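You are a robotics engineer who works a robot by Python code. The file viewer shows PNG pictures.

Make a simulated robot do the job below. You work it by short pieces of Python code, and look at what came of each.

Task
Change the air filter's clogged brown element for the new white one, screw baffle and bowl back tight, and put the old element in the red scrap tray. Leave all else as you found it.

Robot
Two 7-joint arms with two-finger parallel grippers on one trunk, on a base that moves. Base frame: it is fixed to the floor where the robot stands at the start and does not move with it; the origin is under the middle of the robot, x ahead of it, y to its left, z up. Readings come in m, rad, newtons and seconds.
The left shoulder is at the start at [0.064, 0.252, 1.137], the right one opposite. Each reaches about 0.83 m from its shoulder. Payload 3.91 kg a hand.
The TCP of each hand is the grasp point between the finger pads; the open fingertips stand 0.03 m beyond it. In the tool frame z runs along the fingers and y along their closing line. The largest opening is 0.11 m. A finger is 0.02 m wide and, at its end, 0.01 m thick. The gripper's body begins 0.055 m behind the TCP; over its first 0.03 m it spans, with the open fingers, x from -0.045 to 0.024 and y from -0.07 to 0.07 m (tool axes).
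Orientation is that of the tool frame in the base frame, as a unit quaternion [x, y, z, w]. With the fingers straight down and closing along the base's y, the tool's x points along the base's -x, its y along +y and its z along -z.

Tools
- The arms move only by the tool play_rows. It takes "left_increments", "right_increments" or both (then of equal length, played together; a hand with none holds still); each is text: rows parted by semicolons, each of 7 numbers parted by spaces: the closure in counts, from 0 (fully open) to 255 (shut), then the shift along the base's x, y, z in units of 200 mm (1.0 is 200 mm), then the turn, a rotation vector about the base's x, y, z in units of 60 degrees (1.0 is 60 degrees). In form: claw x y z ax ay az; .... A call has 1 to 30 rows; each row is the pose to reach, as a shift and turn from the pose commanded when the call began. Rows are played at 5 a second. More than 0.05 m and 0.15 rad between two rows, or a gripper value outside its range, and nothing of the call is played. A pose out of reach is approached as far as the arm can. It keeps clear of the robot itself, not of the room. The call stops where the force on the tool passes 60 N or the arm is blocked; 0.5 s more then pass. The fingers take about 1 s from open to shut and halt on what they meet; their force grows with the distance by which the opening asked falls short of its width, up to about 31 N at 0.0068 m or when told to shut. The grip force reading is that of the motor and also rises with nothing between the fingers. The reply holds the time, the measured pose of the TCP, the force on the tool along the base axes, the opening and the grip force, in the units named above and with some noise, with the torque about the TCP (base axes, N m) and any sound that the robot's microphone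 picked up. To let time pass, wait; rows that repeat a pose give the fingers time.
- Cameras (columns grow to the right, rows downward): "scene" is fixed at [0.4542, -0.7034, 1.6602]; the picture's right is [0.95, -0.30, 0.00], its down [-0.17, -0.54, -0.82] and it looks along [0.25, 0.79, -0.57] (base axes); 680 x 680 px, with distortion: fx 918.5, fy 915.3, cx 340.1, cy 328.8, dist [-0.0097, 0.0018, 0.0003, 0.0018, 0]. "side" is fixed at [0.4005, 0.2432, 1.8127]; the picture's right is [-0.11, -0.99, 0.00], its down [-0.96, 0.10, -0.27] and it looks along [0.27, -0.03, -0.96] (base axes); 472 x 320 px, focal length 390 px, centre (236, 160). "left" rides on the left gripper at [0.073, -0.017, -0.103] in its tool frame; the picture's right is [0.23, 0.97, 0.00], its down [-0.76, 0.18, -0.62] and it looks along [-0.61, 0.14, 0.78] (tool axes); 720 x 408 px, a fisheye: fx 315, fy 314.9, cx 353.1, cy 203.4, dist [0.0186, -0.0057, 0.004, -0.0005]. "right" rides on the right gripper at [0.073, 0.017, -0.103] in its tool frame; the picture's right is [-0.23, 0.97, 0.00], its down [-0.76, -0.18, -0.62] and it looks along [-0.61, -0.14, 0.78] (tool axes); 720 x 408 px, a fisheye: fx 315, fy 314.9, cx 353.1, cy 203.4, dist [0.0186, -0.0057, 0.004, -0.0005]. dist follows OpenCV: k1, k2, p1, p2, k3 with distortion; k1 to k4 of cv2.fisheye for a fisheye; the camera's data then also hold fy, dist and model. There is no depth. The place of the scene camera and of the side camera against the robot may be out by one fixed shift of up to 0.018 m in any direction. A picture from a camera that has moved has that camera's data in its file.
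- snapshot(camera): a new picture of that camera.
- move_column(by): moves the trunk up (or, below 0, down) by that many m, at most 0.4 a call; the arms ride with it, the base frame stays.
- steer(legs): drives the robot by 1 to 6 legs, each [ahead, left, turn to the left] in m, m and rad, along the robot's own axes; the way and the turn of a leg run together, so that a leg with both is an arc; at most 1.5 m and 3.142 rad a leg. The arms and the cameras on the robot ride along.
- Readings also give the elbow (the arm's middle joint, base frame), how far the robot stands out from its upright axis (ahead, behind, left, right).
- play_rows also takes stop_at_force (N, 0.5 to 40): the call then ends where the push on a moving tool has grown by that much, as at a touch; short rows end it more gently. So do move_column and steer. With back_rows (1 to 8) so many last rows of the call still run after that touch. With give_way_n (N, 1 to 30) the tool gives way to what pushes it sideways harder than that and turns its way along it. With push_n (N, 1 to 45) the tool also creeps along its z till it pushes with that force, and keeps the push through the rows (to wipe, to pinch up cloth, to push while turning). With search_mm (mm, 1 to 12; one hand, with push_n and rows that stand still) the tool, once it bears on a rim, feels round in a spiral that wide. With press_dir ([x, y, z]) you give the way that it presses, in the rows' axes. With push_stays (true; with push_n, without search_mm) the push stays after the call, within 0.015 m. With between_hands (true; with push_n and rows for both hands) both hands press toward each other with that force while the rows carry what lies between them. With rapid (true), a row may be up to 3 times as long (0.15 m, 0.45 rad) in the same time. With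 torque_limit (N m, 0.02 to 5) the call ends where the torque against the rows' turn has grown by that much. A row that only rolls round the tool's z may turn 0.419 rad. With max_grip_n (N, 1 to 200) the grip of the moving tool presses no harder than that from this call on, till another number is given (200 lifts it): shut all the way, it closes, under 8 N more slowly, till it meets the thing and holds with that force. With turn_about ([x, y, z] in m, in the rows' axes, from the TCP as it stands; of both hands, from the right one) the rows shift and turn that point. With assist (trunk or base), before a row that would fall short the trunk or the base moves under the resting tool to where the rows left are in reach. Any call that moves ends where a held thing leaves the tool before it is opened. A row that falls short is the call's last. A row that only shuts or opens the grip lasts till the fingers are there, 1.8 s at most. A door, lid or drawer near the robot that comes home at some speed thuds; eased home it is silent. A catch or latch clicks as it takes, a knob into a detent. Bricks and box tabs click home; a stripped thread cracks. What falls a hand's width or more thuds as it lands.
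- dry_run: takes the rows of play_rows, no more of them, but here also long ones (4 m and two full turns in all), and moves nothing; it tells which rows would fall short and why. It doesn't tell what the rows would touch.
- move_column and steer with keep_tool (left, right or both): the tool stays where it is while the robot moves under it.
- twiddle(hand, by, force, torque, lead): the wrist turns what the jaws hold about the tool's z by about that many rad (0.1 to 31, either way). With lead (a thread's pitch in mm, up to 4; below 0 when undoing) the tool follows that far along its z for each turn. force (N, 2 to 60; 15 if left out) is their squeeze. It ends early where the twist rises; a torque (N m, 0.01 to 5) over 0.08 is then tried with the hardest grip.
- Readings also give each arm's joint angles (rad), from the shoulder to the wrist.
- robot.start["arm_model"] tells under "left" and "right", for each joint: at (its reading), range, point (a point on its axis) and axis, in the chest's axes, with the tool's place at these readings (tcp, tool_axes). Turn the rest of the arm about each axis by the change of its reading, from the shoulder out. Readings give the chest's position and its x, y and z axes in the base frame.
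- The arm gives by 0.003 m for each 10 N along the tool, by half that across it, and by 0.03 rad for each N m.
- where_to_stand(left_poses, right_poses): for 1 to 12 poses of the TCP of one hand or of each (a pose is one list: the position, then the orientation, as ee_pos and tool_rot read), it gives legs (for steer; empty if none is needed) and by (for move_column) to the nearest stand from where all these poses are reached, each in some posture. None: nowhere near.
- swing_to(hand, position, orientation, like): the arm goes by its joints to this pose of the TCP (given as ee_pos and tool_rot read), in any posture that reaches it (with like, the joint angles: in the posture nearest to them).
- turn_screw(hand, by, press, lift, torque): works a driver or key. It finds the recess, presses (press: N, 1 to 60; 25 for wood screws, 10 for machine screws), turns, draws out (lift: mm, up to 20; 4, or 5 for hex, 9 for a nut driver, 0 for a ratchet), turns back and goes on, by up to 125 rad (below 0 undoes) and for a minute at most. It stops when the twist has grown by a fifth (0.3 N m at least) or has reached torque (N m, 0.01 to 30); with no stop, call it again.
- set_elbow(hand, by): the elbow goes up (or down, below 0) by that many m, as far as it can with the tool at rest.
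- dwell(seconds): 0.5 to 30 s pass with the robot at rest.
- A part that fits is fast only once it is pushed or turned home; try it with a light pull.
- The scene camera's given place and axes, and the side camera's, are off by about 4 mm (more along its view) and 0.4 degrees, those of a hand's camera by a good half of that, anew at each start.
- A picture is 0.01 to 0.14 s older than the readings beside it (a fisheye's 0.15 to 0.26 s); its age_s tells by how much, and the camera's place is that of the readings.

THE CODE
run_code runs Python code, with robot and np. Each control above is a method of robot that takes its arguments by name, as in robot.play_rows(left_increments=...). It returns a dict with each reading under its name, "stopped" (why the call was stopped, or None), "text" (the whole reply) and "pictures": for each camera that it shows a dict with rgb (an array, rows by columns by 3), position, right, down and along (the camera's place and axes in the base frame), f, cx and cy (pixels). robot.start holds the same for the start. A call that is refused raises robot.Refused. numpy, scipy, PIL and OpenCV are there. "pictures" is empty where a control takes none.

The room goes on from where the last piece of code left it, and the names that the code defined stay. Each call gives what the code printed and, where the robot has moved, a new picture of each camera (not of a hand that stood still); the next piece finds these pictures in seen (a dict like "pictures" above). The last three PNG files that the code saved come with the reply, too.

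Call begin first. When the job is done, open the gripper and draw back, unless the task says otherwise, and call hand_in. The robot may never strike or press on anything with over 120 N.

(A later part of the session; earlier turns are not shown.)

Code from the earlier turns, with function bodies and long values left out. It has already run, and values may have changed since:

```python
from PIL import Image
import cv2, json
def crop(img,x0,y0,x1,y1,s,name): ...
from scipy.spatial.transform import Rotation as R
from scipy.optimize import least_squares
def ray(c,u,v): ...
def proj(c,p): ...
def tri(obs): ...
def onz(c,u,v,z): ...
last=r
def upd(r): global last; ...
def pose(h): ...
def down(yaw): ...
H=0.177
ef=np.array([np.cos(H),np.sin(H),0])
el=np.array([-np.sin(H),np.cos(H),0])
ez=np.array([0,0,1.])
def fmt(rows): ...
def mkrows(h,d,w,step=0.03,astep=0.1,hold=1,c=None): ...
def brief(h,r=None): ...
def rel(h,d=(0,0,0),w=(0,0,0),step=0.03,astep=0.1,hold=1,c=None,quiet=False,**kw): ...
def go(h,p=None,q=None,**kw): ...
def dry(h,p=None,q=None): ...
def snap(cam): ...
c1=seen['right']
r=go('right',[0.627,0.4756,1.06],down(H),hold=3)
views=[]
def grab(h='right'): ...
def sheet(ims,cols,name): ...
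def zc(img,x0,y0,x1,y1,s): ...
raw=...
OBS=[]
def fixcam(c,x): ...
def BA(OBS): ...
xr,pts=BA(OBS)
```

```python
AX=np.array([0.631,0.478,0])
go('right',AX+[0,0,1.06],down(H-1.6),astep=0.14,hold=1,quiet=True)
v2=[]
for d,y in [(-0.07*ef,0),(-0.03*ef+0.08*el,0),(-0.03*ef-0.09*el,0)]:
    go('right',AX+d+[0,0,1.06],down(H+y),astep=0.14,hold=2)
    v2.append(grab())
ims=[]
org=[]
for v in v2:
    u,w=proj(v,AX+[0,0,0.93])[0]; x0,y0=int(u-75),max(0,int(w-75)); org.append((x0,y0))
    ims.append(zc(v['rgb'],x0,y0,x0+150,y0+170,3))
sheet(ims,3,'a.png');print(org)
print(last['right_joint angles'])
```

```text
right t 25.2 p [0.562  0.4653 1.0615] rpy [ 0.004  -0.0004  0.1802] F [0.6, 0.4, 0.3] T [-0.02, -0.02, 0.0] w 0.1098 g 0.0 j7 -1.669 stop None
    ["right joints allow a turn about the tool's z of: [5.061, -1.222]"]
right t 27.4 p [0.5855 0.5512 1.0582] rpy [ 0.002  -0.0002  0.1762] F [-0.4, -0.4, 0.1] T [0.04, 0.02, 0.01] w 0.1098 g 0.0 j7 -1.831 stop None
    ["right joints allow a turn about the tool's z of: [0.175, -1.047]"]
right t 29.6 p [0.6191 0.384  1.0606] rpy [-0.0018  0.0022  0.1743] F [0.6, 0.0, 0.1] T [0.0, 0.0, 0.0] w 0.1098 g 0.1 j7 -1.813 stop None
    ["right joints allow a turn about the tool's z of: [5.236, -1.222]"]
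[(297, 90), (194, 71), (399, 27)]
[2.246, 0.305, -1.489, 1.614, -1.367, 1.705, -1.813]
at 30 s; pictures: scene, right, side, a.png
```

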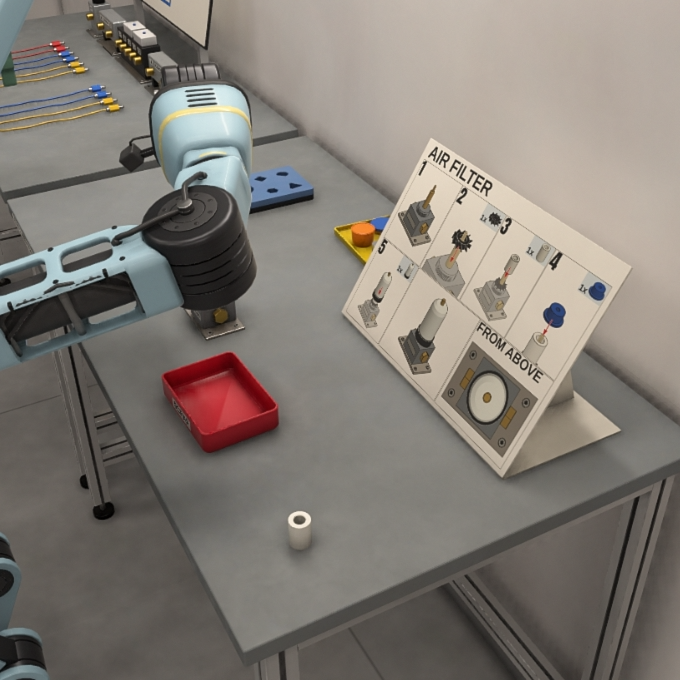

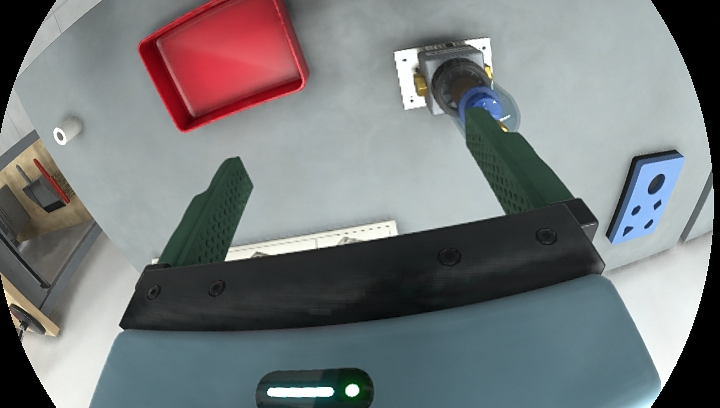

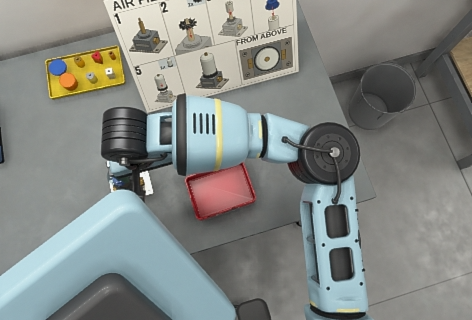

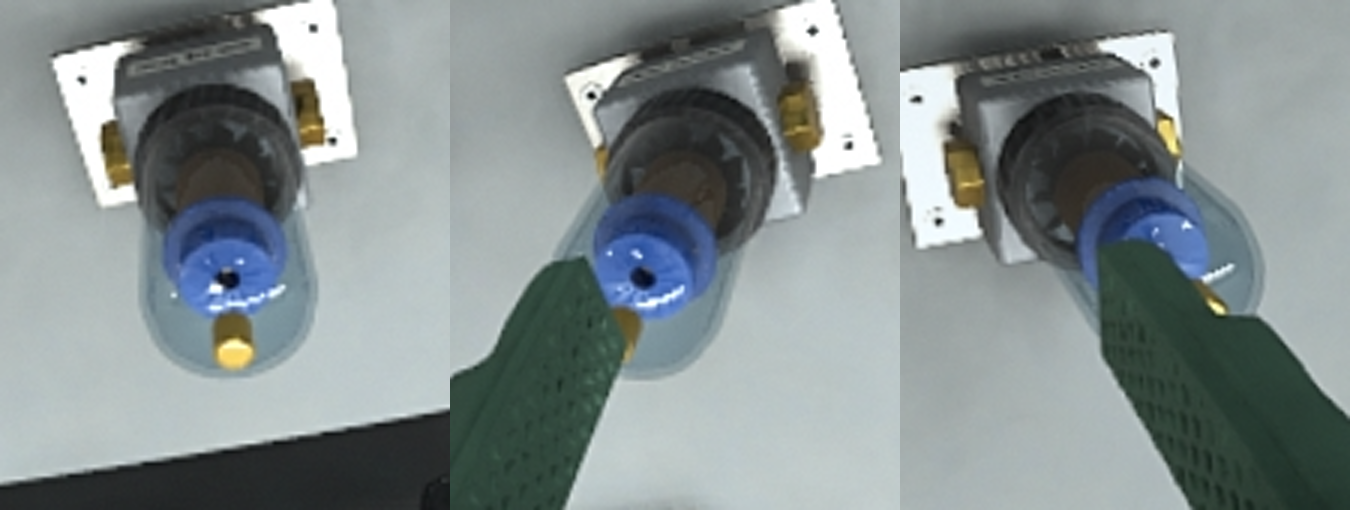

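```python
raw2=[dict(A=(82,79),B=(313,28),C=(332,141),tip=(234,352),hole=(228,278)),
dict(A=(591,95),B=(812,31),C=(848,145),hole=(642,277)),
dict(A=(916,99),B=(1155,63),D=(938,221))]
for i,d in enumerate(raw2):
    for k,(X,Y) in d.items():
        OBS.append((v2[i],k,org[i][0]+(X-450*i+0.5)/3-0.5,org[i][1]+(Y+0.5)/3-0.5))
OBS.append((c1,'tip',345+555.5/8-0.5,50+681.5/8-0.5))
for k,(X,Y) in dict(A=(166,265),B=(633,175),C=(668,406),D=(221,496),hole=(520,580)).items(): OBS.append((c1,k,345+(X+.5)/8-0.5,50+(Y+.5)/8-0.5))
xr,pts=BA(OBS)
print(np.mean([pts[k] for k in 'ABCD'],0))
for c,k,u,v in OBS: print(k,np.round(proj(fixcam(c,xr),pts[k])[0]-[u,v],1),end=' ')
```

```text
cam [ 0.0023  0.0007  0.0009 -0.0051 -0.0038  0.004 ] [0.0003 0.0013 0.0016 0.0017 0.0012 0.0015] rms px 0.7673790472260077
A [0.6167 0.4329 0.8531] [0.0002 0.0002 0.0022] [0.6159 0.4314 0.8467]
B [0.6016 0.5141 0.8545] [0.0002 0.0002 0.0022] [0.6002 0.5146 0.8469]
C [0.6449 0.522  0.8551] [0.0002 0.0002 0.0023] [0.6447 0.5229 0.8469]
D [0.6599 0.4409 0.8551] [0.0002 0.0002 0.0023] [0.6606 0.4404 0.8448]
hole [0.6289 0.4781 0.9638] [0.0007 0.0003 0.0022] [0.6256 0.4771 0.9648]
stud [0.6306 0.4777 0.9558] [0.0001 0.0001 0.0021] [0.6301 0.4776 0.9495]
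tip [0.6308 0.4778 0.991 ] [0.0001 0.0001 0.0021] [0.6303 0.4777 0.9868]
[0.6308 0.4775 0.8544]
A [-0.1 -0. ] B [-0.4  0.1] C [ 0.3 -0.1] D [ 0.1 -0.5] tip [-1.   0.1] stud [-0.8 -0.1] A [-0.2 -0.1] B [0.7 0.3] C [0.2 0.1] D [0.3 0.1] tip [0.3 0.1] stud [0.2 0.3] A [0.4 0.6] B [-0.2  0.8] C [-0.5  0.7] tip [-0.1  1.3] stud [-0.6  1. ] B [-0.3 -0.4] C [-0.2 -0.6] D [ 0.4 -0.3] tip [-1.2 -0.7] stud [-0.5 -0.9] B [ 1.1 -1.2] C [ 0.9 -1.1] D [ 1.1 -0.8] tip [ 0.9 -1.8] stud [ 0.6 -1.7] B [0.4 0.8] C [0.3 1.4] D [0.3 0.9] A [0.2 0.3] tip [-1.   1.4] stud [-0.   1.4] A [ 0.4 -0.2] B [0.5 0.1] C [ 0.8 -0.4] tip [ 0.8 -0.2] hole [1.  0.3] A [ 0.7 -0.1] B [ 0.2 -0.5] C [0.3 0.3] hole [-0.2 -0.3] A [ 1.1 -0.6] B [ 1.1 -0.4] D [ 1.4 -0.4] tip [-1.9  0.1] A [-1.9  0.4] B [-1.5  0. ] C [-1.3  0.3] D [-1.8  0.2] hole [-1.2  0.1]
at 30 s; pictures: none, as the robot has not moved
```

```python
AX=np.array([0.6308,0.4776,0])
def obs_pose(yaw,alpha,dist,z,target=AX):
    q=R.from_euler('z',yaw)*R.from_euler('y',-alpha)*R.from_quat([0,1,0,0])
    f=np.array([np.cos(yaw),np.sin(yaw),0]); l=np.array([-np.sin(yaw),np.cos(yaw),0])
    cam=np.array([target[0],target[1],z])-dist*f
    return cam-q.apply([0.073,0,-0.103]),q
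for yaw in [H-0.8,H-1.05,H-1.3,H-1.57]:
    p,q=obs_pose(yaw,np.radians(52),0.26,0.99)
    print(yaw,p,q.apply([0,0,1])); dry('left',p,q)
```

```text
-0.623 [0.5221 0.5557 0.9841] [ 0.64   -0.4598 -0.6157]
left hand would fall short: row 7, 8, 9 (row 7: joint 4 at its end (1 is at the shoulder); short by 0.029 m and 0.087 rad; the last pose is in reach with the trunk moved by 0.05 m; with assist the robot looks for a place from which the rows are in reach)
-0.873 [0.5448 0.5802 0.9841] [ 0.5063 -0.6038 -0.6157]
every row is in reach
-1.123 [0.5728 0.5983 0.9841] [ 0.3412 -0.7103 -0.6157]
every row is in reach
-1.393 [0.6071 0.6094 0.9841] [ 0.1394 -0.7756 -0.6157]
every row is in reach
at 30 s; pictures: scene, side
```

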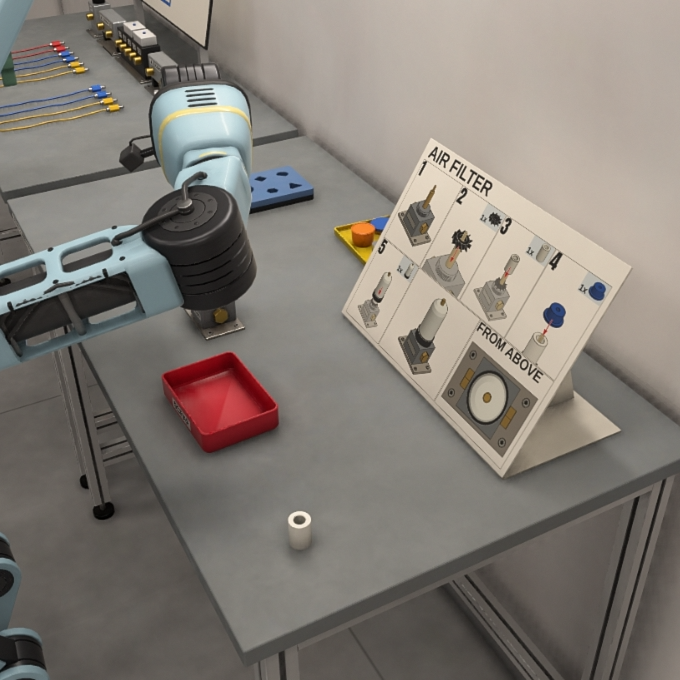

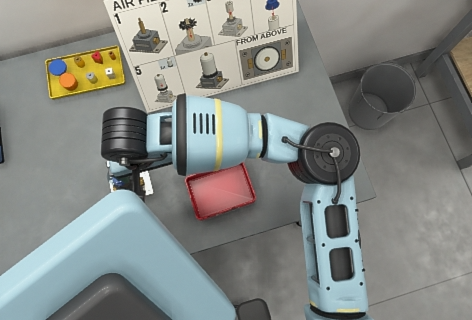

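```python
p,q=obs_pose(-1.2,np.radians(52),0.29,1.0)
go('left',p,q,step=0.025,astep=0.08,hold=2)
print(last['left_joint angles'],last['left_elbow'],last['chest position'])
vl=grab('left')
crop(vl['rgb'],260,40,460,260,4,'a.png')
```

```text
left t 34.9 p [0.5706 0.6303 0.9959] rpy [-0.002  -0.9065 -1.1997] F [0.2, -0.1, 0.6] T [0.01, -0.02, -0.01] w 0.1098 g 0.1 j7 -1.187 stop None
    ["left joints allow a turn about the tool's z of: [2.094, -4.363]"]
[-0.543, 2.039, 0.805, 1.972, 2.581, -0.639, -1.187] [0.2548, 0.9021, 1.2056] [0.1819, 0.343, 1.1447]
at 35 s; pictures: scene, left, side, a.png
```

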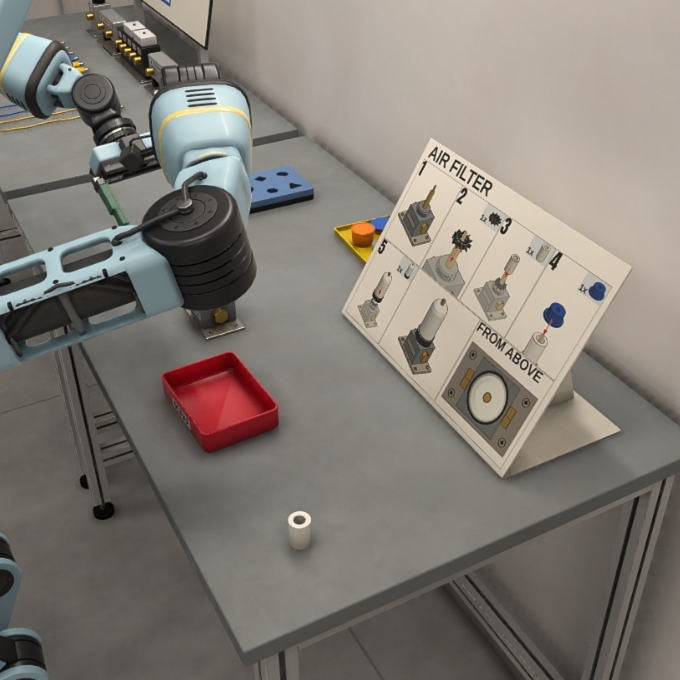

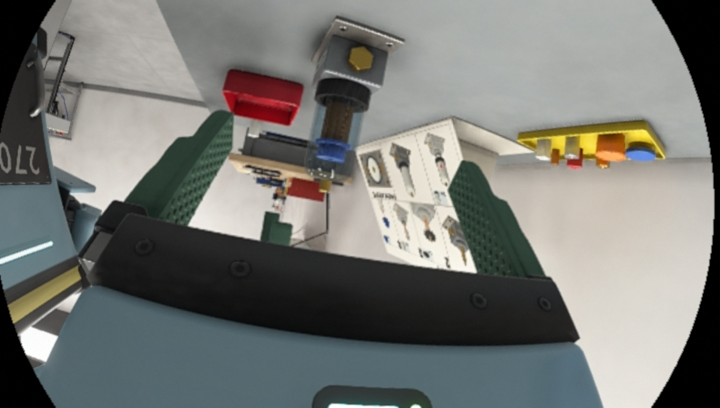

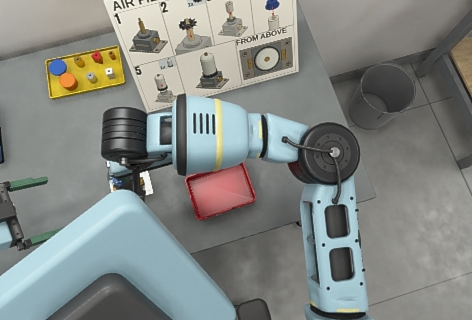

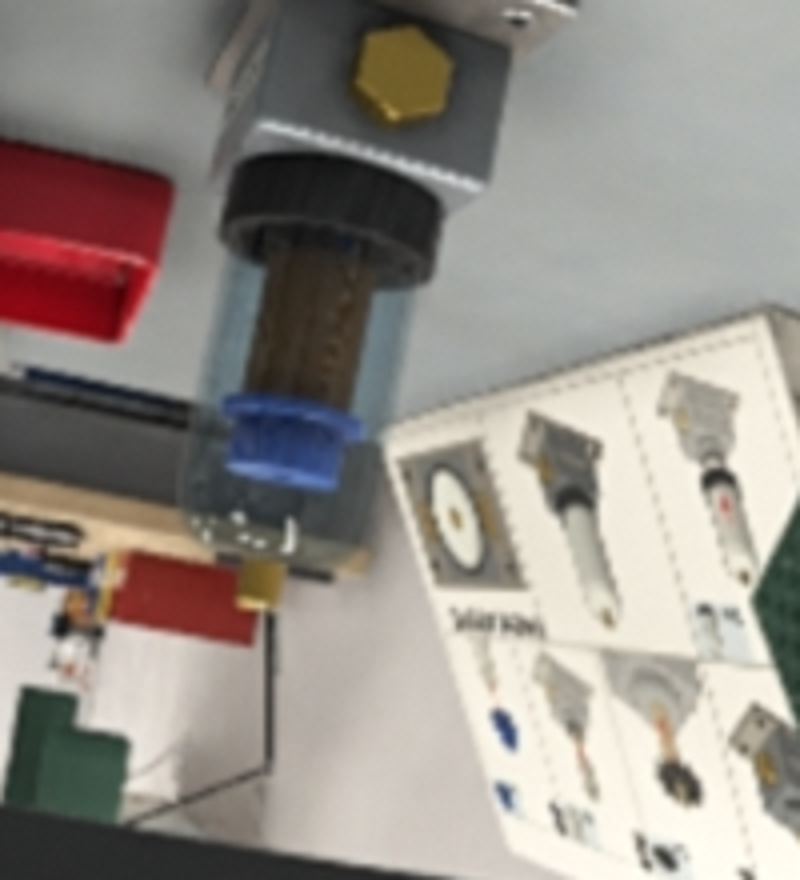

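```python
def rect(c,ctr=AX,z0=0.84,z1=1.04,hw=0.06,s=5,grid=True):
    ctr=np.array([ctr[0],ctr[1],0.])
    f=ctr-np.array(c['position']); f[2]=0; f/=np.linalg.norm(f); rt=np.cross(f,ez)
    us=np.arange(-hw,hw,0.001/s); zs=np.arange(z1,z0,-0.001/s)
    U,Z=np.meshgrid(us,zs)
    Pw=ctr+U[...,None]*rt+Z[...,None]*ez
    px=proj(c,Pw.reshape(-1,3)).reshape(*U.shape,2).astype(np.float32)
    im=cv2.remap(np.asarray(c['rgb'],np.uint8),px[...,0],px[...,1],cv2.INTER_CUBIC)
    if grid:
        for z in np.arange(np.ceil(z0*100),z1*100):
            y=int(round((z1-z/100)*1000*s)); cv2.line(im,(0,y),(25,y),(255,255,0),1); cv2.line(im,(im.shape[1]-25,y),(im.shape[1],y),(255,255,0),1)
            cv2.putText(im,'%d'%(z*10),(28,y+4),cv2.FONT_HERSHEY_SIMPLEX,0.4,(255,255,0),1)
        x=int(round(hw*1000*s))
        for y in range(0,im.shape[0],20): cv2.line(im,(x,y),(x,y+4),(0,255,0),1)
    return im
Image.fromarray(rect(vl)).save('a.png')
```

```text
at 35 s; pictures: a.png
```

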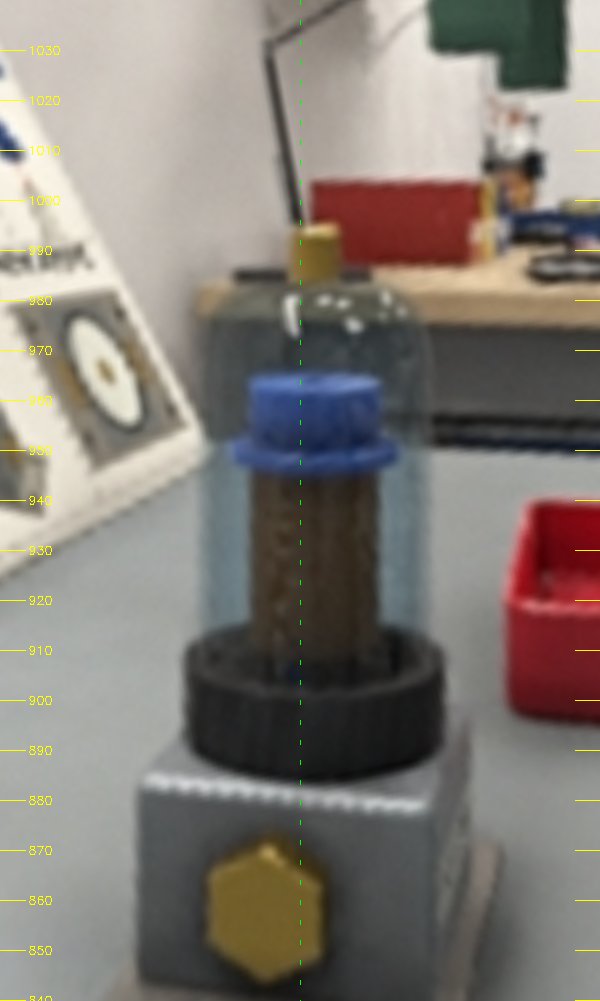

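```python
def avg(h,n=5):
    ps=[];qs=[];F=[];T=[]
    for i in range(n):
        r=upd(robot.dwell(seconds=0.5)); ps.append(r[h+'_ee_pos']);qs.append(r[h+'_tool_rot']);F.append(r[h+'_contact_force']);T.append(r[h+'_ft_torque'])
    return np.mean(ps,0),R.from_quat(qs).mean(),np.mean(F,0),np.mean(T,0),np.std(ps,0)
def rpy(q): return (q*R.from_quat([0,1,0,0]).inv()).as_euler('xyz')
def fine(h,p,q,n=5,it=2,tol=0.0004):
    for i in range(it+1):
        p0,q0,F,T,s=avg(h,n)
        d=np.array(p)-p0; w=(q*q0.inv()).as_rotvec()
        print('  fine err mm',d*1000,'rot',w,'F',F,'T',T)
        if (np.linalg.norm(d)<tol and np.linalg.norm(w)<0.004) or i==it: break
        rel(h,d,w,hold=2,quiet=True)
go('right',AX+[0,0,1.06],down(H-2.6),astep=0.14,hold=2)
fine('right',AX+[0,0,1.06],down(H-2.6))
go('right',AX+[0,0,0.953],down(H-2.6),step=0.012,hold=2,stop_at_force=6)
fine('right',AX+[0,0,0.953],down(H-2.6))
print(last['right_joint angles'])
vl=grab('left');Image.fromarray(rect(vl,hw=0.09)).save('a.png')
```

```text
right t 40.0 p [0.6294 0.4781 1.0589] rpy [ 0.0005 -0.0044 -2.4203] F [0.0, 0.1, -0.1] T [-0.02, 0.02, 0.03] w 0.1098 g 0.1 j7 0.675 stop None
    ["right joints allow a turn about the tool's z of: [2.443, -3.665]"]
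  fine err mm [ 1.1  -0.2   0.98] rot [ 0.0033 -0.003  -0.0027] F [-0.2 -0.1 -0.3] T [ 0.002 -0.012 -0.012]
  fine err mm [-0.6   0.94  0.  ] rot [-0.0044  0.0005 -0.0027] F [-0.56  0.04 -0.16] T [-0.002 -0.004 -0.002]
  fine err mm [ 0.56 -0.1  -1.9 ] rot [ 0.0014 -0.0037  0.0055] F [-0.26 -0.18  0.2 ] T [-0.004 -0.012  0.006]
right t 54.0 p [0.63   0.4775 0.9526] rpy [ 0.0033  0.003  -2.4177] F [0.0, -0.1, 0.3] T [0.02, 0.01, -0.03] w 0.1098 g 0.1 j7 0.723 stop None
    ["right joints allow a turn about the tool's z of: [2.443, -3.665]"]
  fine err mm [0.72 0.18 0.28] rot [ 0.0005  0.0044 -0.0053] F [-0.24 -0.02  0.06] T [ 0.    -0.006  0.   ]
  fine err mm [-0.6  -0.32  0.8 ] rot [0.003  0.0033 0.0036] F [-0.12 -0.08 -0.44] T [0.012 0.008 0.004]
  fine err mm [ 0.2  -0.6  -0.68] rot [-0.003  -0.0033 -0.0053] F [0.22 0.1  0.3 ] T [-0.004  0.002  0.016]
[2.201, 0.014, -1.777, 1.311, -1.356, 1.417, 0.714]
at 64 s; pictures: scene, right, side, a.png
```

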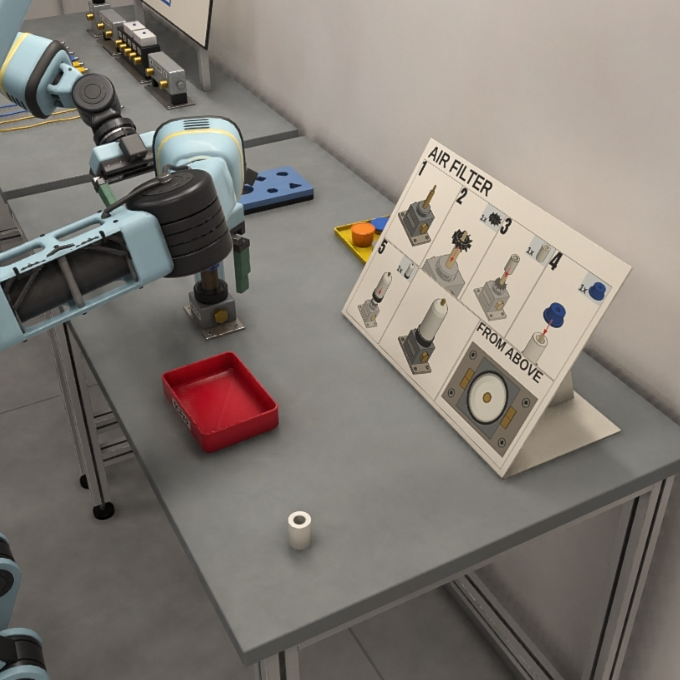

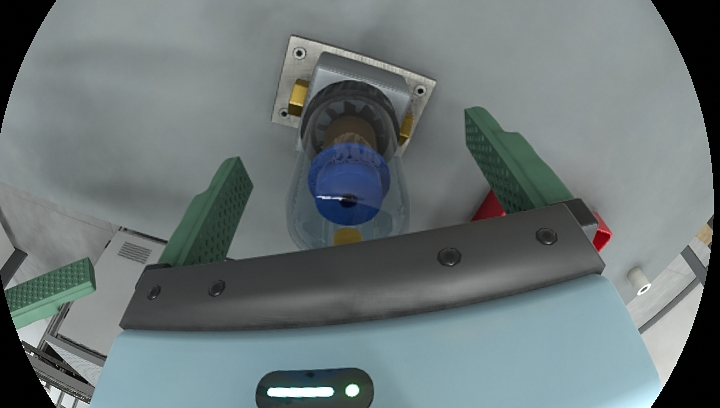

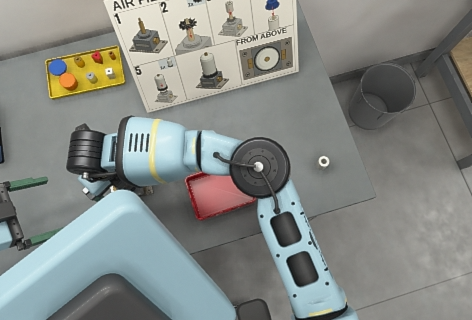

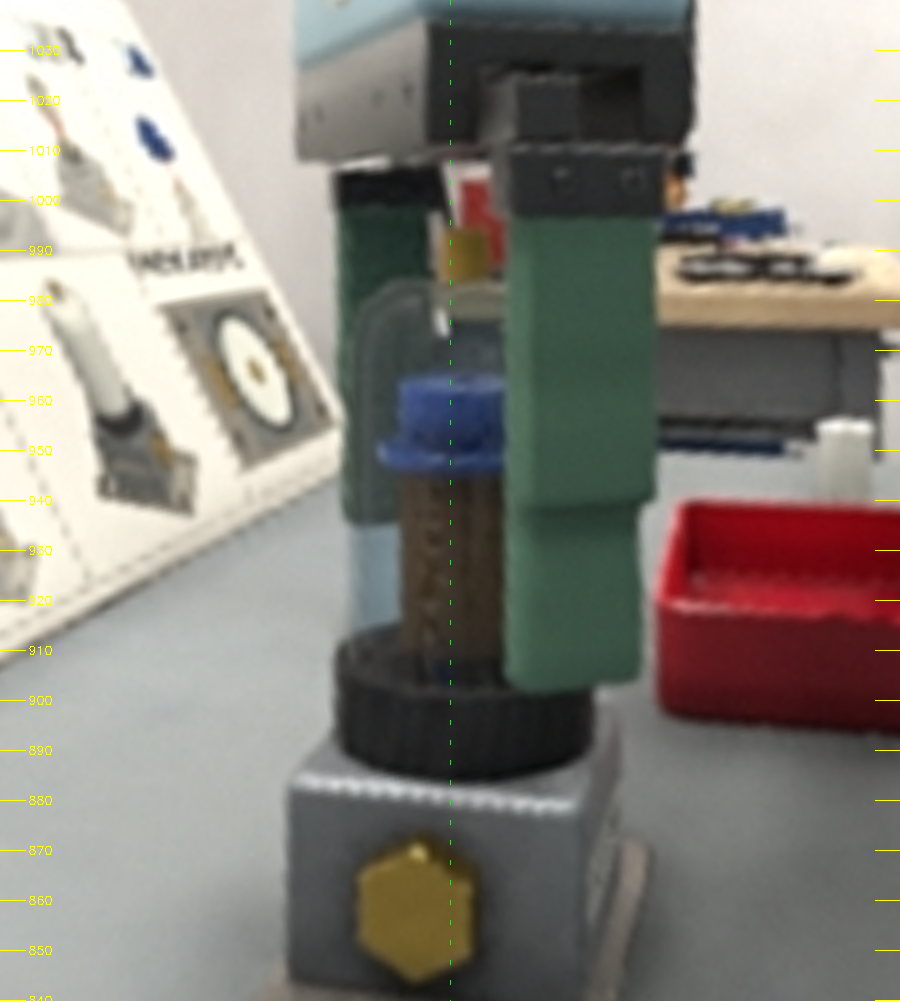

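```python
F0=avg('right',3)
print(F0)
rel('right',c=130,hold=3)
rel('right',c=255,hold=4,max_grip_n=15)
print(avg('right',4))
rel('right',c=255,hold=4,max_grip_n=200)
print(avg('right',4))
```

```text
(array([0.6306, 0.4782, 0.9537]), Rotation.from_matrix(array([[ 0.7493,  0.6623, -0.0033],
                            [ 0.6623, -0.7492,  0.003 ],
                            [-0.0005, -0.0045, -1.    ]])), array([ 0.1333, -0.4667,  0.5   ]), array([-0.01  ,  0.0133,  0.    ]), array([0., 0., 0.]))
right t 66.5 p [0.6306 0.4782 0.9537] rpy [-0.0045 -0.0005 -2.4177] F [0.0, -0.3, 0.0] T [-0.03, 0.0, 0.01] w 0.0535 g 0.1 j7 0.714 stop None
    ["right joints allow a turn about the tool's z of: [2.443, -3.665]"]
right t 68.0 p [0.63   0.4793 0.9537] rpy [-0.0019  0.0007 -2.4177] F [-3.2, 0.6, 0.7] T [-0.02, -0.04, 0.0] w 0.0455 g 14.7 j7 0.714 stop None
    ["right joints allow a turn about the tool's z of: [2.443, -3.665]"]
(array([0.63  , 0.4793, 0.9537]), Rotation.from_matrix(array([[ 0.7493,  0.6623, -0.0007],
                            [ 0.6623, -0.7493,  0.0019],
                            [ 0.0007, -0.0019, -1.    ]])), array([-2.875,  0.825, -0.425]), array([-0.0175, -0.045 ,  0.    ]), array([0., 0., 0.]))
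right t 71.1 p [0.63   0.4793 0.9537] rpy [-0.0019  0.0007 -2.4159] F [-2.6, 0.7, -0.1] T [0.02, 0.01, -0.06] w 0.0452 g 30.5 j7 0.714 stop None
    ["right joints allow a turn about the tool's z of: [2.443, -3.665]"]
(array([0.63  , 0.4793, 0.9537]), Rotation.from_matrix(array([[ 0.748 ,  0.6637, -0.0007],
                            [ 0.6637, -0.748 ,  0.0019],
                            [ 0.0007, -0.0019, -1.    ]])), array([-2.95 ,  0.425,  0.   ]), array([ 0.005 , -0.02  , -0.0175]), array([0., 0., 0.]))
at 73 s; pictures: scene, right, side
```

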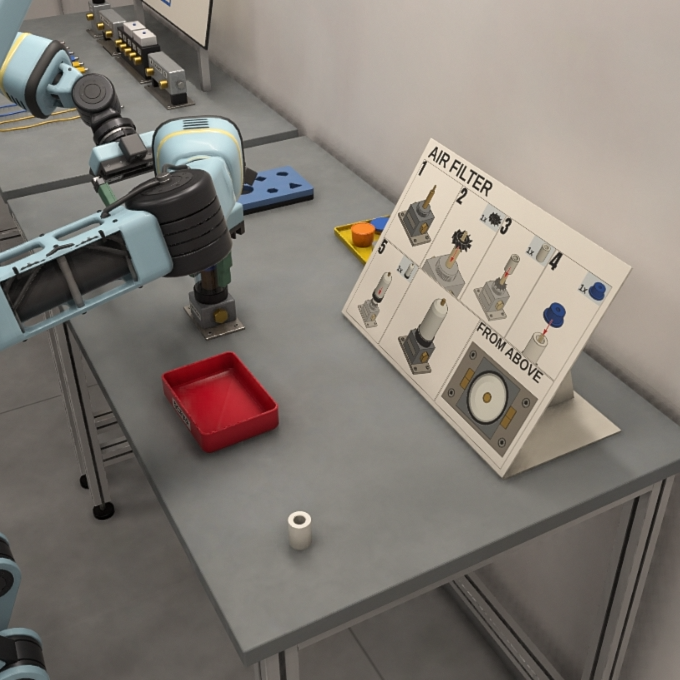

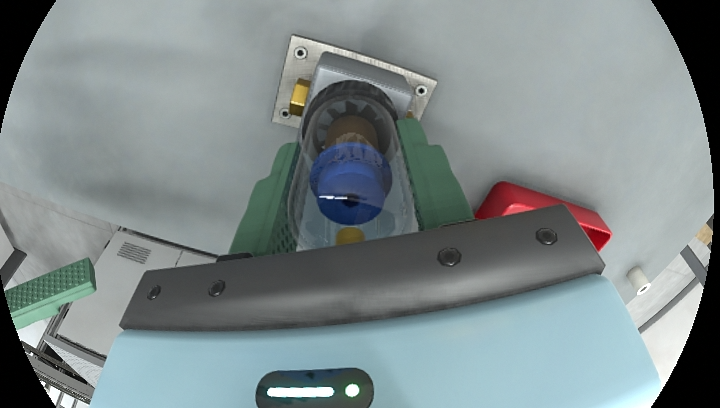

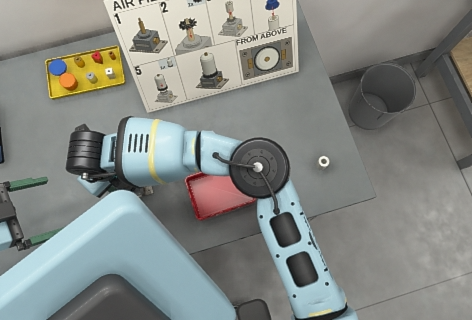

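```python
def b1(h='right'):
    r=last; p,q=pose(h)
    print('p',p,'yaw %.3f'%rpy(q)[2],'F',r[h+'_contact_force'],'T',r[h+'_ft_torque'],'w',r[h+'_grip_width'],'j7',r[h+'_joint angles'][6],r['stopped'] or '',[l for l in r['text'].split('\n') if 'sound' in l.lower() or 'heard' in l.lower()] or '')
yaw_bowl0=rpy(pose('right')[1])[2]
bowl_start=grab('right')
for i in range(10):
    rel('right',w=[0,0,0.02 if i<6 else 0.05],hold=2,quiet=True); b1()
    if abs(last['right_ft_torque'][2])>1.5: break
```

```text
p [0.63   0.4793 0.9537] yaw -2.411 F [-3.4, 1.5, 0.2] T [-0.01, 0.0, -0.39] w 0.0452 j7 0.709  
p [0.63   0.4793 0.9537] yaw -2.396 F [-2.0, 3.1, -0.2] T [-0.01, -0.01, -0.4] w 0.0452 j7 0.695  
p [0.63   0.4793 0.9537] yaw -2.375 F [-1.5, 3.5, -0.2] T [-0.04, -0.01, -0.4] w 0.0452 j7 0.674  
p [0.63   0.4794 0.9537] yaw -2.353 F [-0.4, 2.8, 1.1] T [-0.01, 0.03, -0.38] w 0.0452 j7 0.653  
p [0.63   0.4794 0.9537] yaw -2.332 F [-1.2, 3.0, 0.2] T [-0.01, -0.01, -0.39] w 0.0452 j7 0.632  
p [0.63   0.4794 0.9537] yaw -2.314 F [-1.2, 2.9, -0.8] T [-0.04, -0.01, -0.42] w 0.0452 j7 0.614  
p [0.63   0.4794 0.9537] yaw -2.266 F [-1.7, 3.2, 0.6] T [-0.04, -0.05, -0.33] w 0.0452 j7 0.565  
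p [0.6299 0.4794 0.9538] yaw -2.214 F [-1.1, 3.2, 0.9] T [-0.05, -0.03, -0.29] w 0.0452 j7 0.515  
p [0.6299 0.4794 0.9538] yaw -2.161 F [-1.5, 3.4, -0.1] T [-0.06, -0.02, -0.27] w 0.0452 j7 0.463  
p [0.6299 0.4794 0.9538] yaw -2.109 F [-2.0, 2.2, 0.0] T [-0.02, 0.01, -0.22] w 0.0452 j7 0.41
at 81 s; pictures: scene, right, side
```

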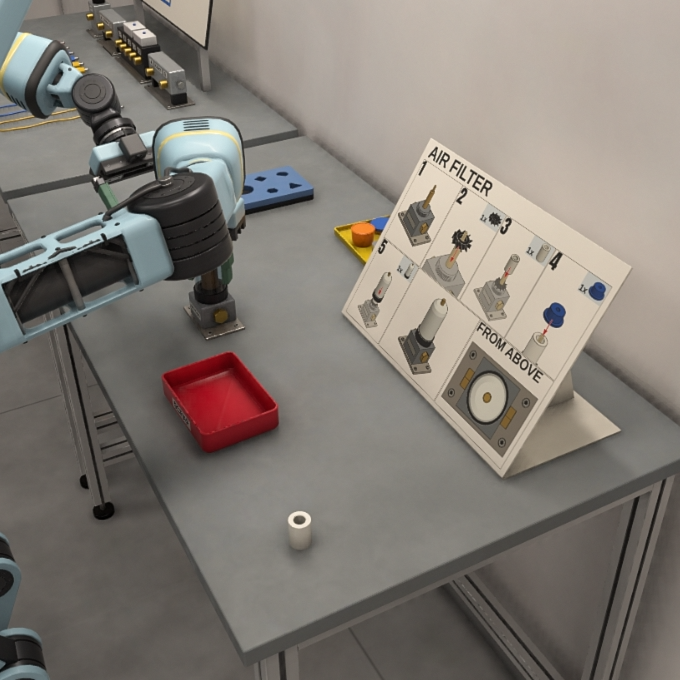

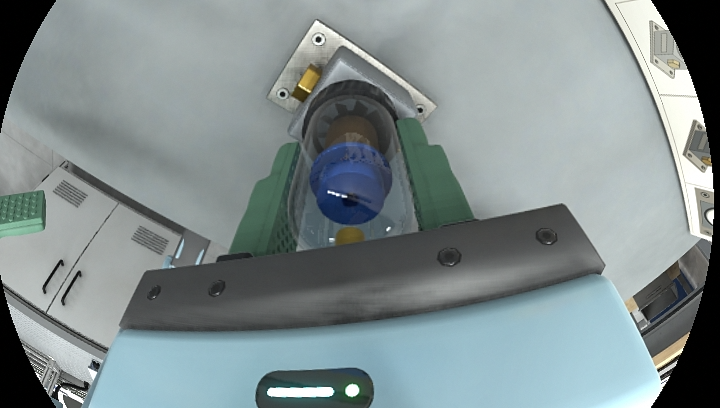

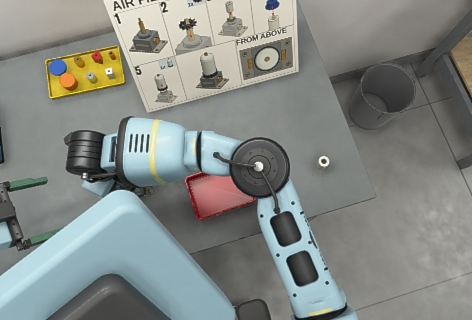

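```python
for i in range(8):
    w=0.15 if i<2 else 0.4
    rel('right',d=[0,0,0.002*w/6.283],w=[0,0,w],astep=0.1,hold=3,quiet=True); b1()
    if abs(last['right_contact_force'][2])>10 or np.linalg.norm(last['right_contact_force'])>15 or last['right_joint angles'][6]<-2.5: break
```

```text
p [0.6298 0.4794 0.9539] yaw -1.953 F [-1.5, 2.6, 0.8] T [-0.02, 0.0, -0.07] w 0.0452 j7 0.257  
p [0.6297 0.4795 0.9539] yaw -1.803 F [-0.9, 2.7, -0.3] T [-0.03, -0.02, -0.02] w 0.0452 j7 0.105  
p [0.6295 0.4794 0.954 ] yaw -1.402 F [-0.3, 3.0, -0.3] T [-0.02, -0.01, -0.03] w 0.0452 j7 -0.291  
p [0.629  0.4777 0.9528] yaw -1.003 F [-4.3, 0.6, -0.5] T [-0.01, -0.03, -0.03] w 0.0452 j7 -0.688  
p [0.6288 0.4775 0.9529] yaw -0.603 F [-1.9, 1.0, 0.5] T [-0.03, -0.07, -0.06] w 0.0452 j7 -1.08  
p [0.6288 0.4774 0.953 ] yaw -0.198 F [-4.0, 0.1, 0.1] T [0.02, -0.02, -0.04] w 0.0452 j7 -1.484  
p [0.6293 0.4776 0.9543] yaw 0.198 F [-4.4, 0.8, -0.2] T [-0.01, -0.08, -0.05] w 0.0452 j7 -1.878  
p [0.6294 0.4775 0.9544] yaw 0.599 F [-3.1, 0.3, 0.3] T [-0.02, -0.03, -0.06] w 0.0452 j7 -2.279
at 92 s; pictures: scene, right, side
```

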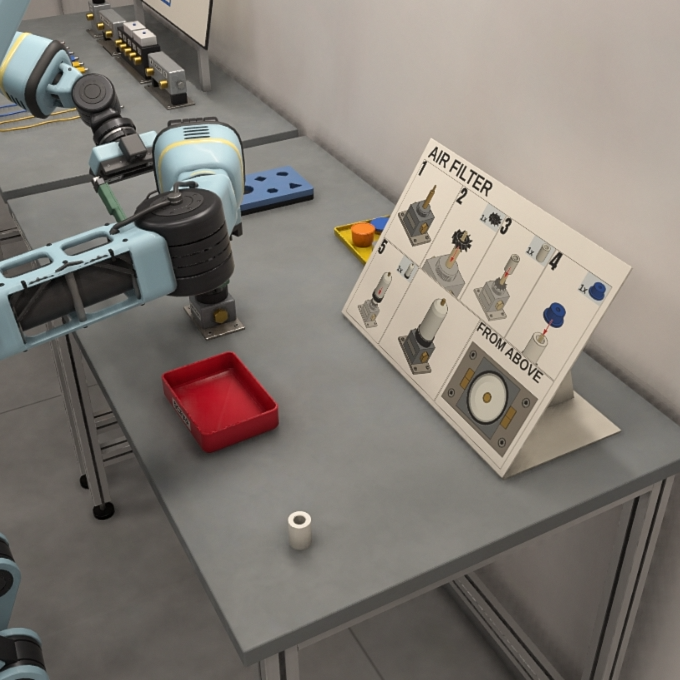

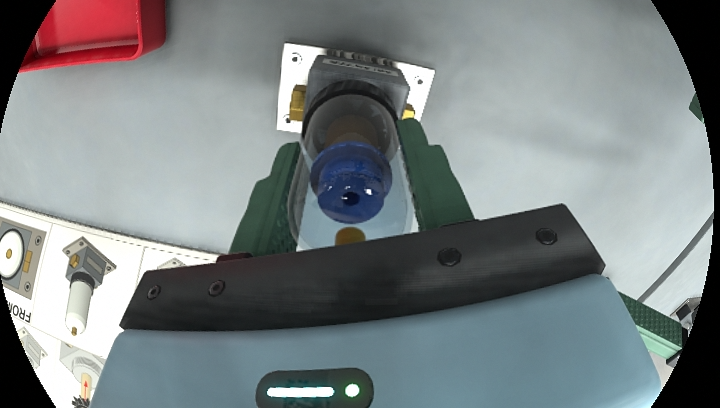

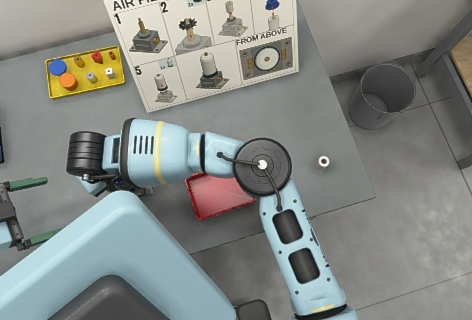

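```python
def cnt(w): return int(round(255*(1-w/0.1098)))
tot=3.015
rel('right',d=[-0.0004,0.0002,0],quiet=True)
def stroke(wopen,ang,pitch,grip=200):
    rel('right',c=cnt(wopen),hold=3,quiet=True)
    rel('right',w=[0,0,-ang],astep=0.14,hold=2,quiet=True)
    rel('right',c=255,hold=4,quiet=True,max_grip_n=grip); b1()
    for k in range(2):
        rel('right',d=[0,0,pitch*ang/2/6.283],w=[0,0,ang/2],astep=0.12,hold=3,quiet=True,torque_limit=0.3); b1()
        if last['stopped']: return False
    return True
def pulltest(dz=0.002):
    rel('right',d=[0,0,dz],hold=4,quiet=True); print('pull',end=' '); b1()
    f=last['right_contact_force'][2]
    if f<-2.5:
        rel('right',d=[0,0,-dz],hold=2,quiet=True); return False
    return True
for s in range(2):
    if not stroke(0.057,3.0,0.002): break
    tot+=3.0
    if pulltest(): break
print(tot)
vl=grab('left');Image.fromarray(rect(vl,hw=0.07)).save('a.png')
```

```text
p [0.63   0.4776 0.9542] yaw -2.401 F [-2.8, 1.0, 0.3] T [-0.01, 0.0, -0.03] w 0.0446 j7 0.698  
p [0.6301 0.4781 0.9543] yaw -0.902 F [-3.8, 0.4, -0.6] T [0.0, -0.01, -0.06] w 0.0446 j7 -0.785  
p [0.6301 0.4777 0.9546] yaw 0.601 F [-4.9, 1.7, 0.0] T [0.01, 0.0, -0.05] w 0.0446 j7 -2.279  
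pull p [0.6301 0.4777 0.9546] yaw 0.603 F [-4.0, 1.4, -3.9] T [0.02, -0.06, -0.05] w 0.0446 j7 -2.279  
p [0.6295 0.4781 0.9535] yaw -2.399 F [-2.3, 1.0, 0.8] T [-0.02, -0.01, -0.02] w 0.0452 j7 0.702  
p [0.6301 0.4793 0.955 ] yaw -0.900 F [-1.4, 3.3, 0.8] T [-0.01, -0.04, -0.03] w 0.0452 j7 -0.782  
p [0.6289 0.4789 0.9554] yaw 0.597 F [-3.7, 0.7, -0.7] T [0.06, 0.0, -0.03] w 0.0452 j7 -2.271  
pull p [0.6289 0.4789 0.9554] yaw 0.597 F [-3.8, 1.1, -3.9] T [0.02, -0.04, -0.05] w 0.0452 j7 -2.271  
9.015
at 126 s; pictures: scene, side, a.png
```

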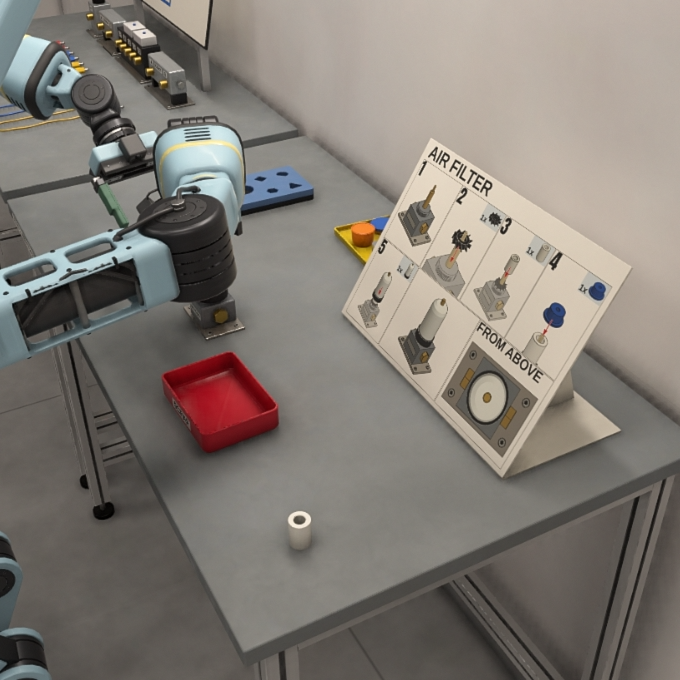

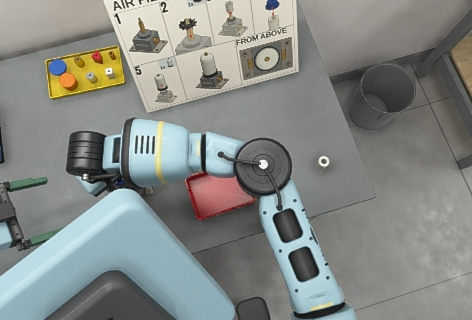

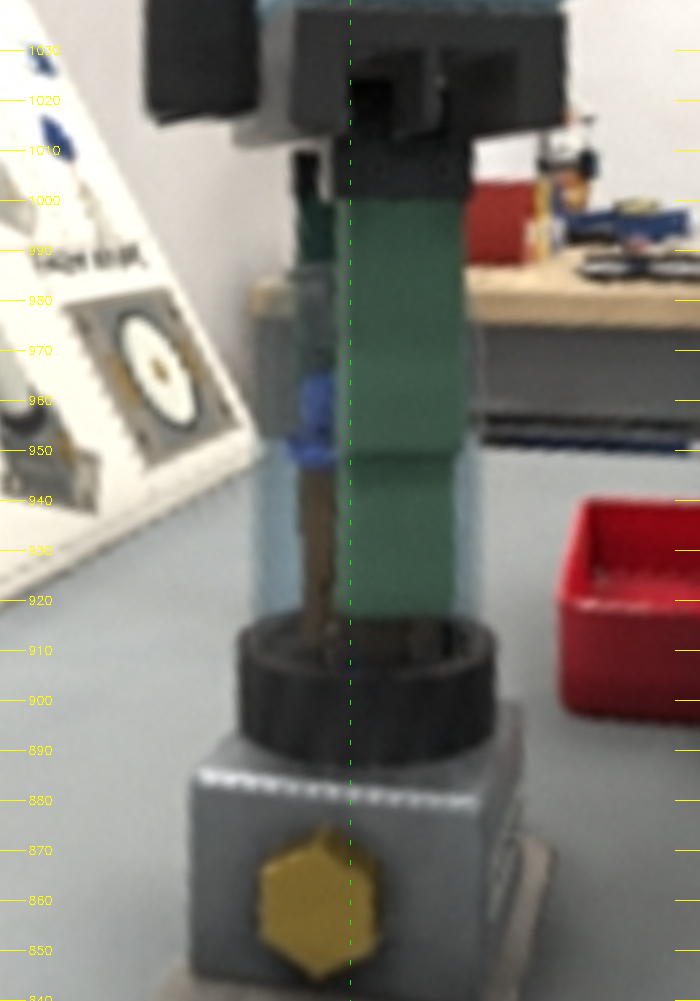

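```python
for s in range(5):
    if not stroke(0.057,3.0,0.002): break
    tot+=3.0
    if pulltest(): print('free?'); break
print(tot)
vl=grab('left');Image.fromarray(rect(vl,hw=0.07)).save('a.png')
```

```text
p [0.6302 0.4795 0.9587] yaw -2.399 F [0.0, 0.3, 0.6] T [-0.02, -0.01, -0.02] w 0.0451 j7 0.707  
p [0.6304 0.478  0.9564] yaw -0.902 F [-2.6, -0.5, -0.2] T [-0.01, -0.04, -0.02] w 0.0451 j7 -0.78  
p [0.6295 0.4767 0.9566] yaw 0.595 F [-2.8, 0.7, -0.3] T [-0.02, -0.05, -0.06] w 0.0451 j7 -2.274  
pull p [0.6295 0.4767 0.9566] yaw 0.595 F [-2.4, 1.7, -3.7] T [0.06, -0.05, -0.05] w 0.0451 j7 -2.272  
p [0.6309 0.4783 0.9575] yaw -2.399 F [-1.9, -0.1, 0.3] T [0.02, -0.02, 0.0] w 0.0445 j7 0.705  
p [0.6307 0.4783 0.9579] yaw -0.896 F [-4.4, -0.4, 0.0] T [0.03, 0.01, -0.04] w 0.0445 j7 -0.791  
p [0.6299 0.4784 0.9582] yaw 0.603 F [-3.0, 0.6, 0.3] T [-0.03, -0.01, -0.02] w 0.0445 j7 -2.279  
pull p [0.6299 0.4784 0.9582] yaw 0.603 F [-4.3, 0.9, -5.1] T [0.01, -0.03, -0.04] w 0.0445 j7 -2.279  
p [0.6309 0.4779 0.9588] yaw -2.403 F [-1.0, 1.2, 0.3] T [-0.05, -0.07, 0.01] w 0.0448 j7 0.707  
p [0.6304 0.478  0.9592] yaw -0.900 F [-2.8, 0.8, -0.5] T [-0.02, 0.0, 0.0] w 0.0448 j7 -0.785  
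p [0.6301 0.4785 0.9591] yaw 0.599 F [-3.8, 0.7, 0.5] T [0.04, -0.02, -0.01] w 0.045 j7 -2.274  
pull p [0.6301 0.4785 0.9591] yaw 0.599 F [-3.7, 2.0, -4.1] T [0.07, -0.06, -0.04] w 0.045 j7 -2.274  
p [0.6299 0.4786 0.9598] yaw -2.401 F [-2.3, 1.1, -0.3] T [0.06, 0.19, 0.01] w 0.0451 j7 0.705  
p [0.6299 0.4784 0.9602] yaw -0.898 F [-2.9, 0.6, -0.1] T [0.03, 0.18, 0.04] w 0.0451 j7 -0.791  
p [0.6301 0.4776 0.9603] yaw 0.603 F [-2.5, 0.9, -0.6] T [0.03, 0.14, 0.04] w 0.0451 j7 -2.288  
pull p [0.6302 0.4767 0.9613] yaw 0.601 F [-1.1, 0.5, -0.8] T [-0.04, 0.06, 0.0] w 0.0451 j7 -2.283  
free?
21.015
at 189 s; pictures: scene, right, side, a.png
```

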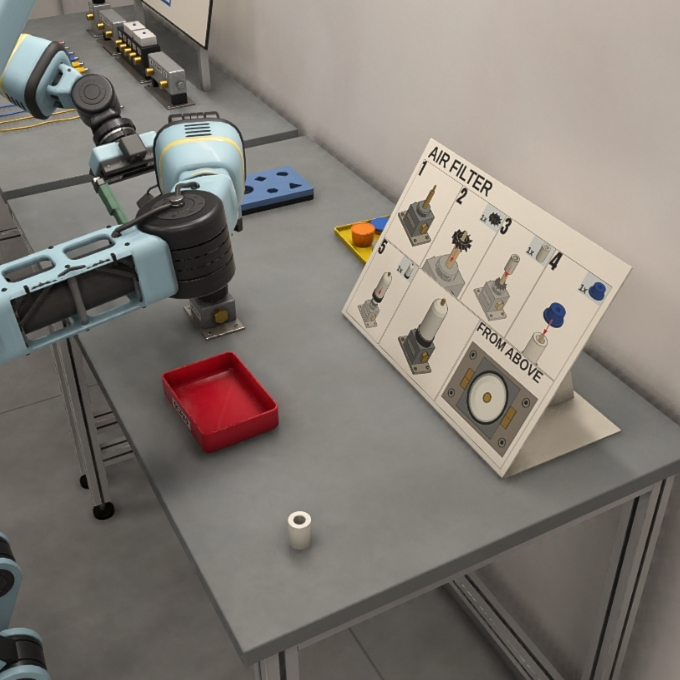

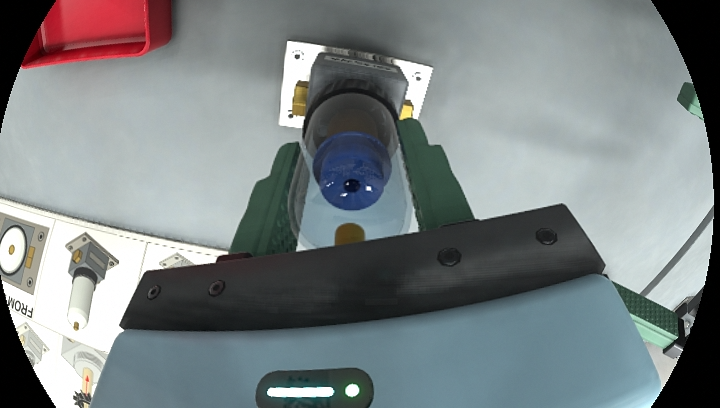

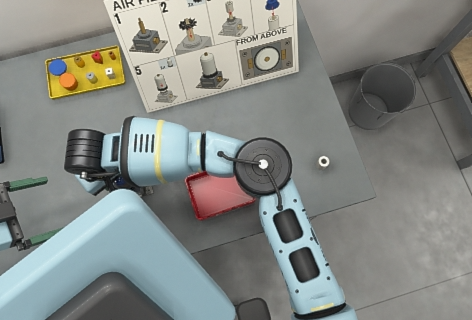

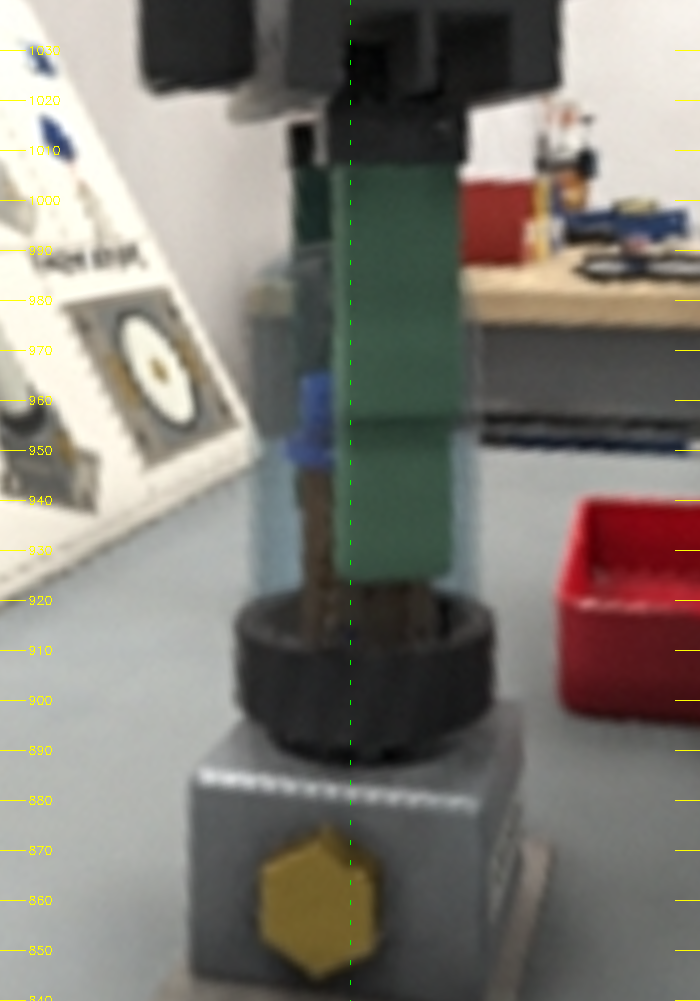

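```python
bowl_off=pose('right'); print(bowl_off[0],rpy(bowl_off[1]))
for dz in [0.004,0.01,0.03,0.045]:
    rel('right',d=[0,0,dz],step=0.005,hold=2,stop_at_force=4,quiet=True); b1()
    if last['stopped']: break
vl=grab('left');Image.fromarray(rect(vl,hw=0.07,z1=1.06)).save('a.png')
```

```text
[0.6302 0.4767 0.9613] [-0.0038  0.0012  0.6011]
p [0.6312 0.4772 0.9653] yaw 0.601 F [-0.3, -0.3, -0.7] T [-0.01, 0.01, -0.05] w 0.0451 j7 -2.283  
p [0.6288 0.4759 0.9765] yaw 0.601 F [-0.6, 0.4, -0.9] T [0.0, 0.01, 0.0] w 0.0451 j7 -2.285  
p [0.6317 0.4776 1.0071] yaw 0.601 F [0.0, 0.1, 0.1] T [-0.03, 0.0, 0.03] w 0.0451 j7 -2.293  
p [0.6314 0.4777 1.0504] yaw 0.601 F [0.1, 0.1, -1.0] T [0.03, -0.04, 0.01] w 0.0451 j7 -2.311
at 196 s; pictures: scene, right, side, a.png
```

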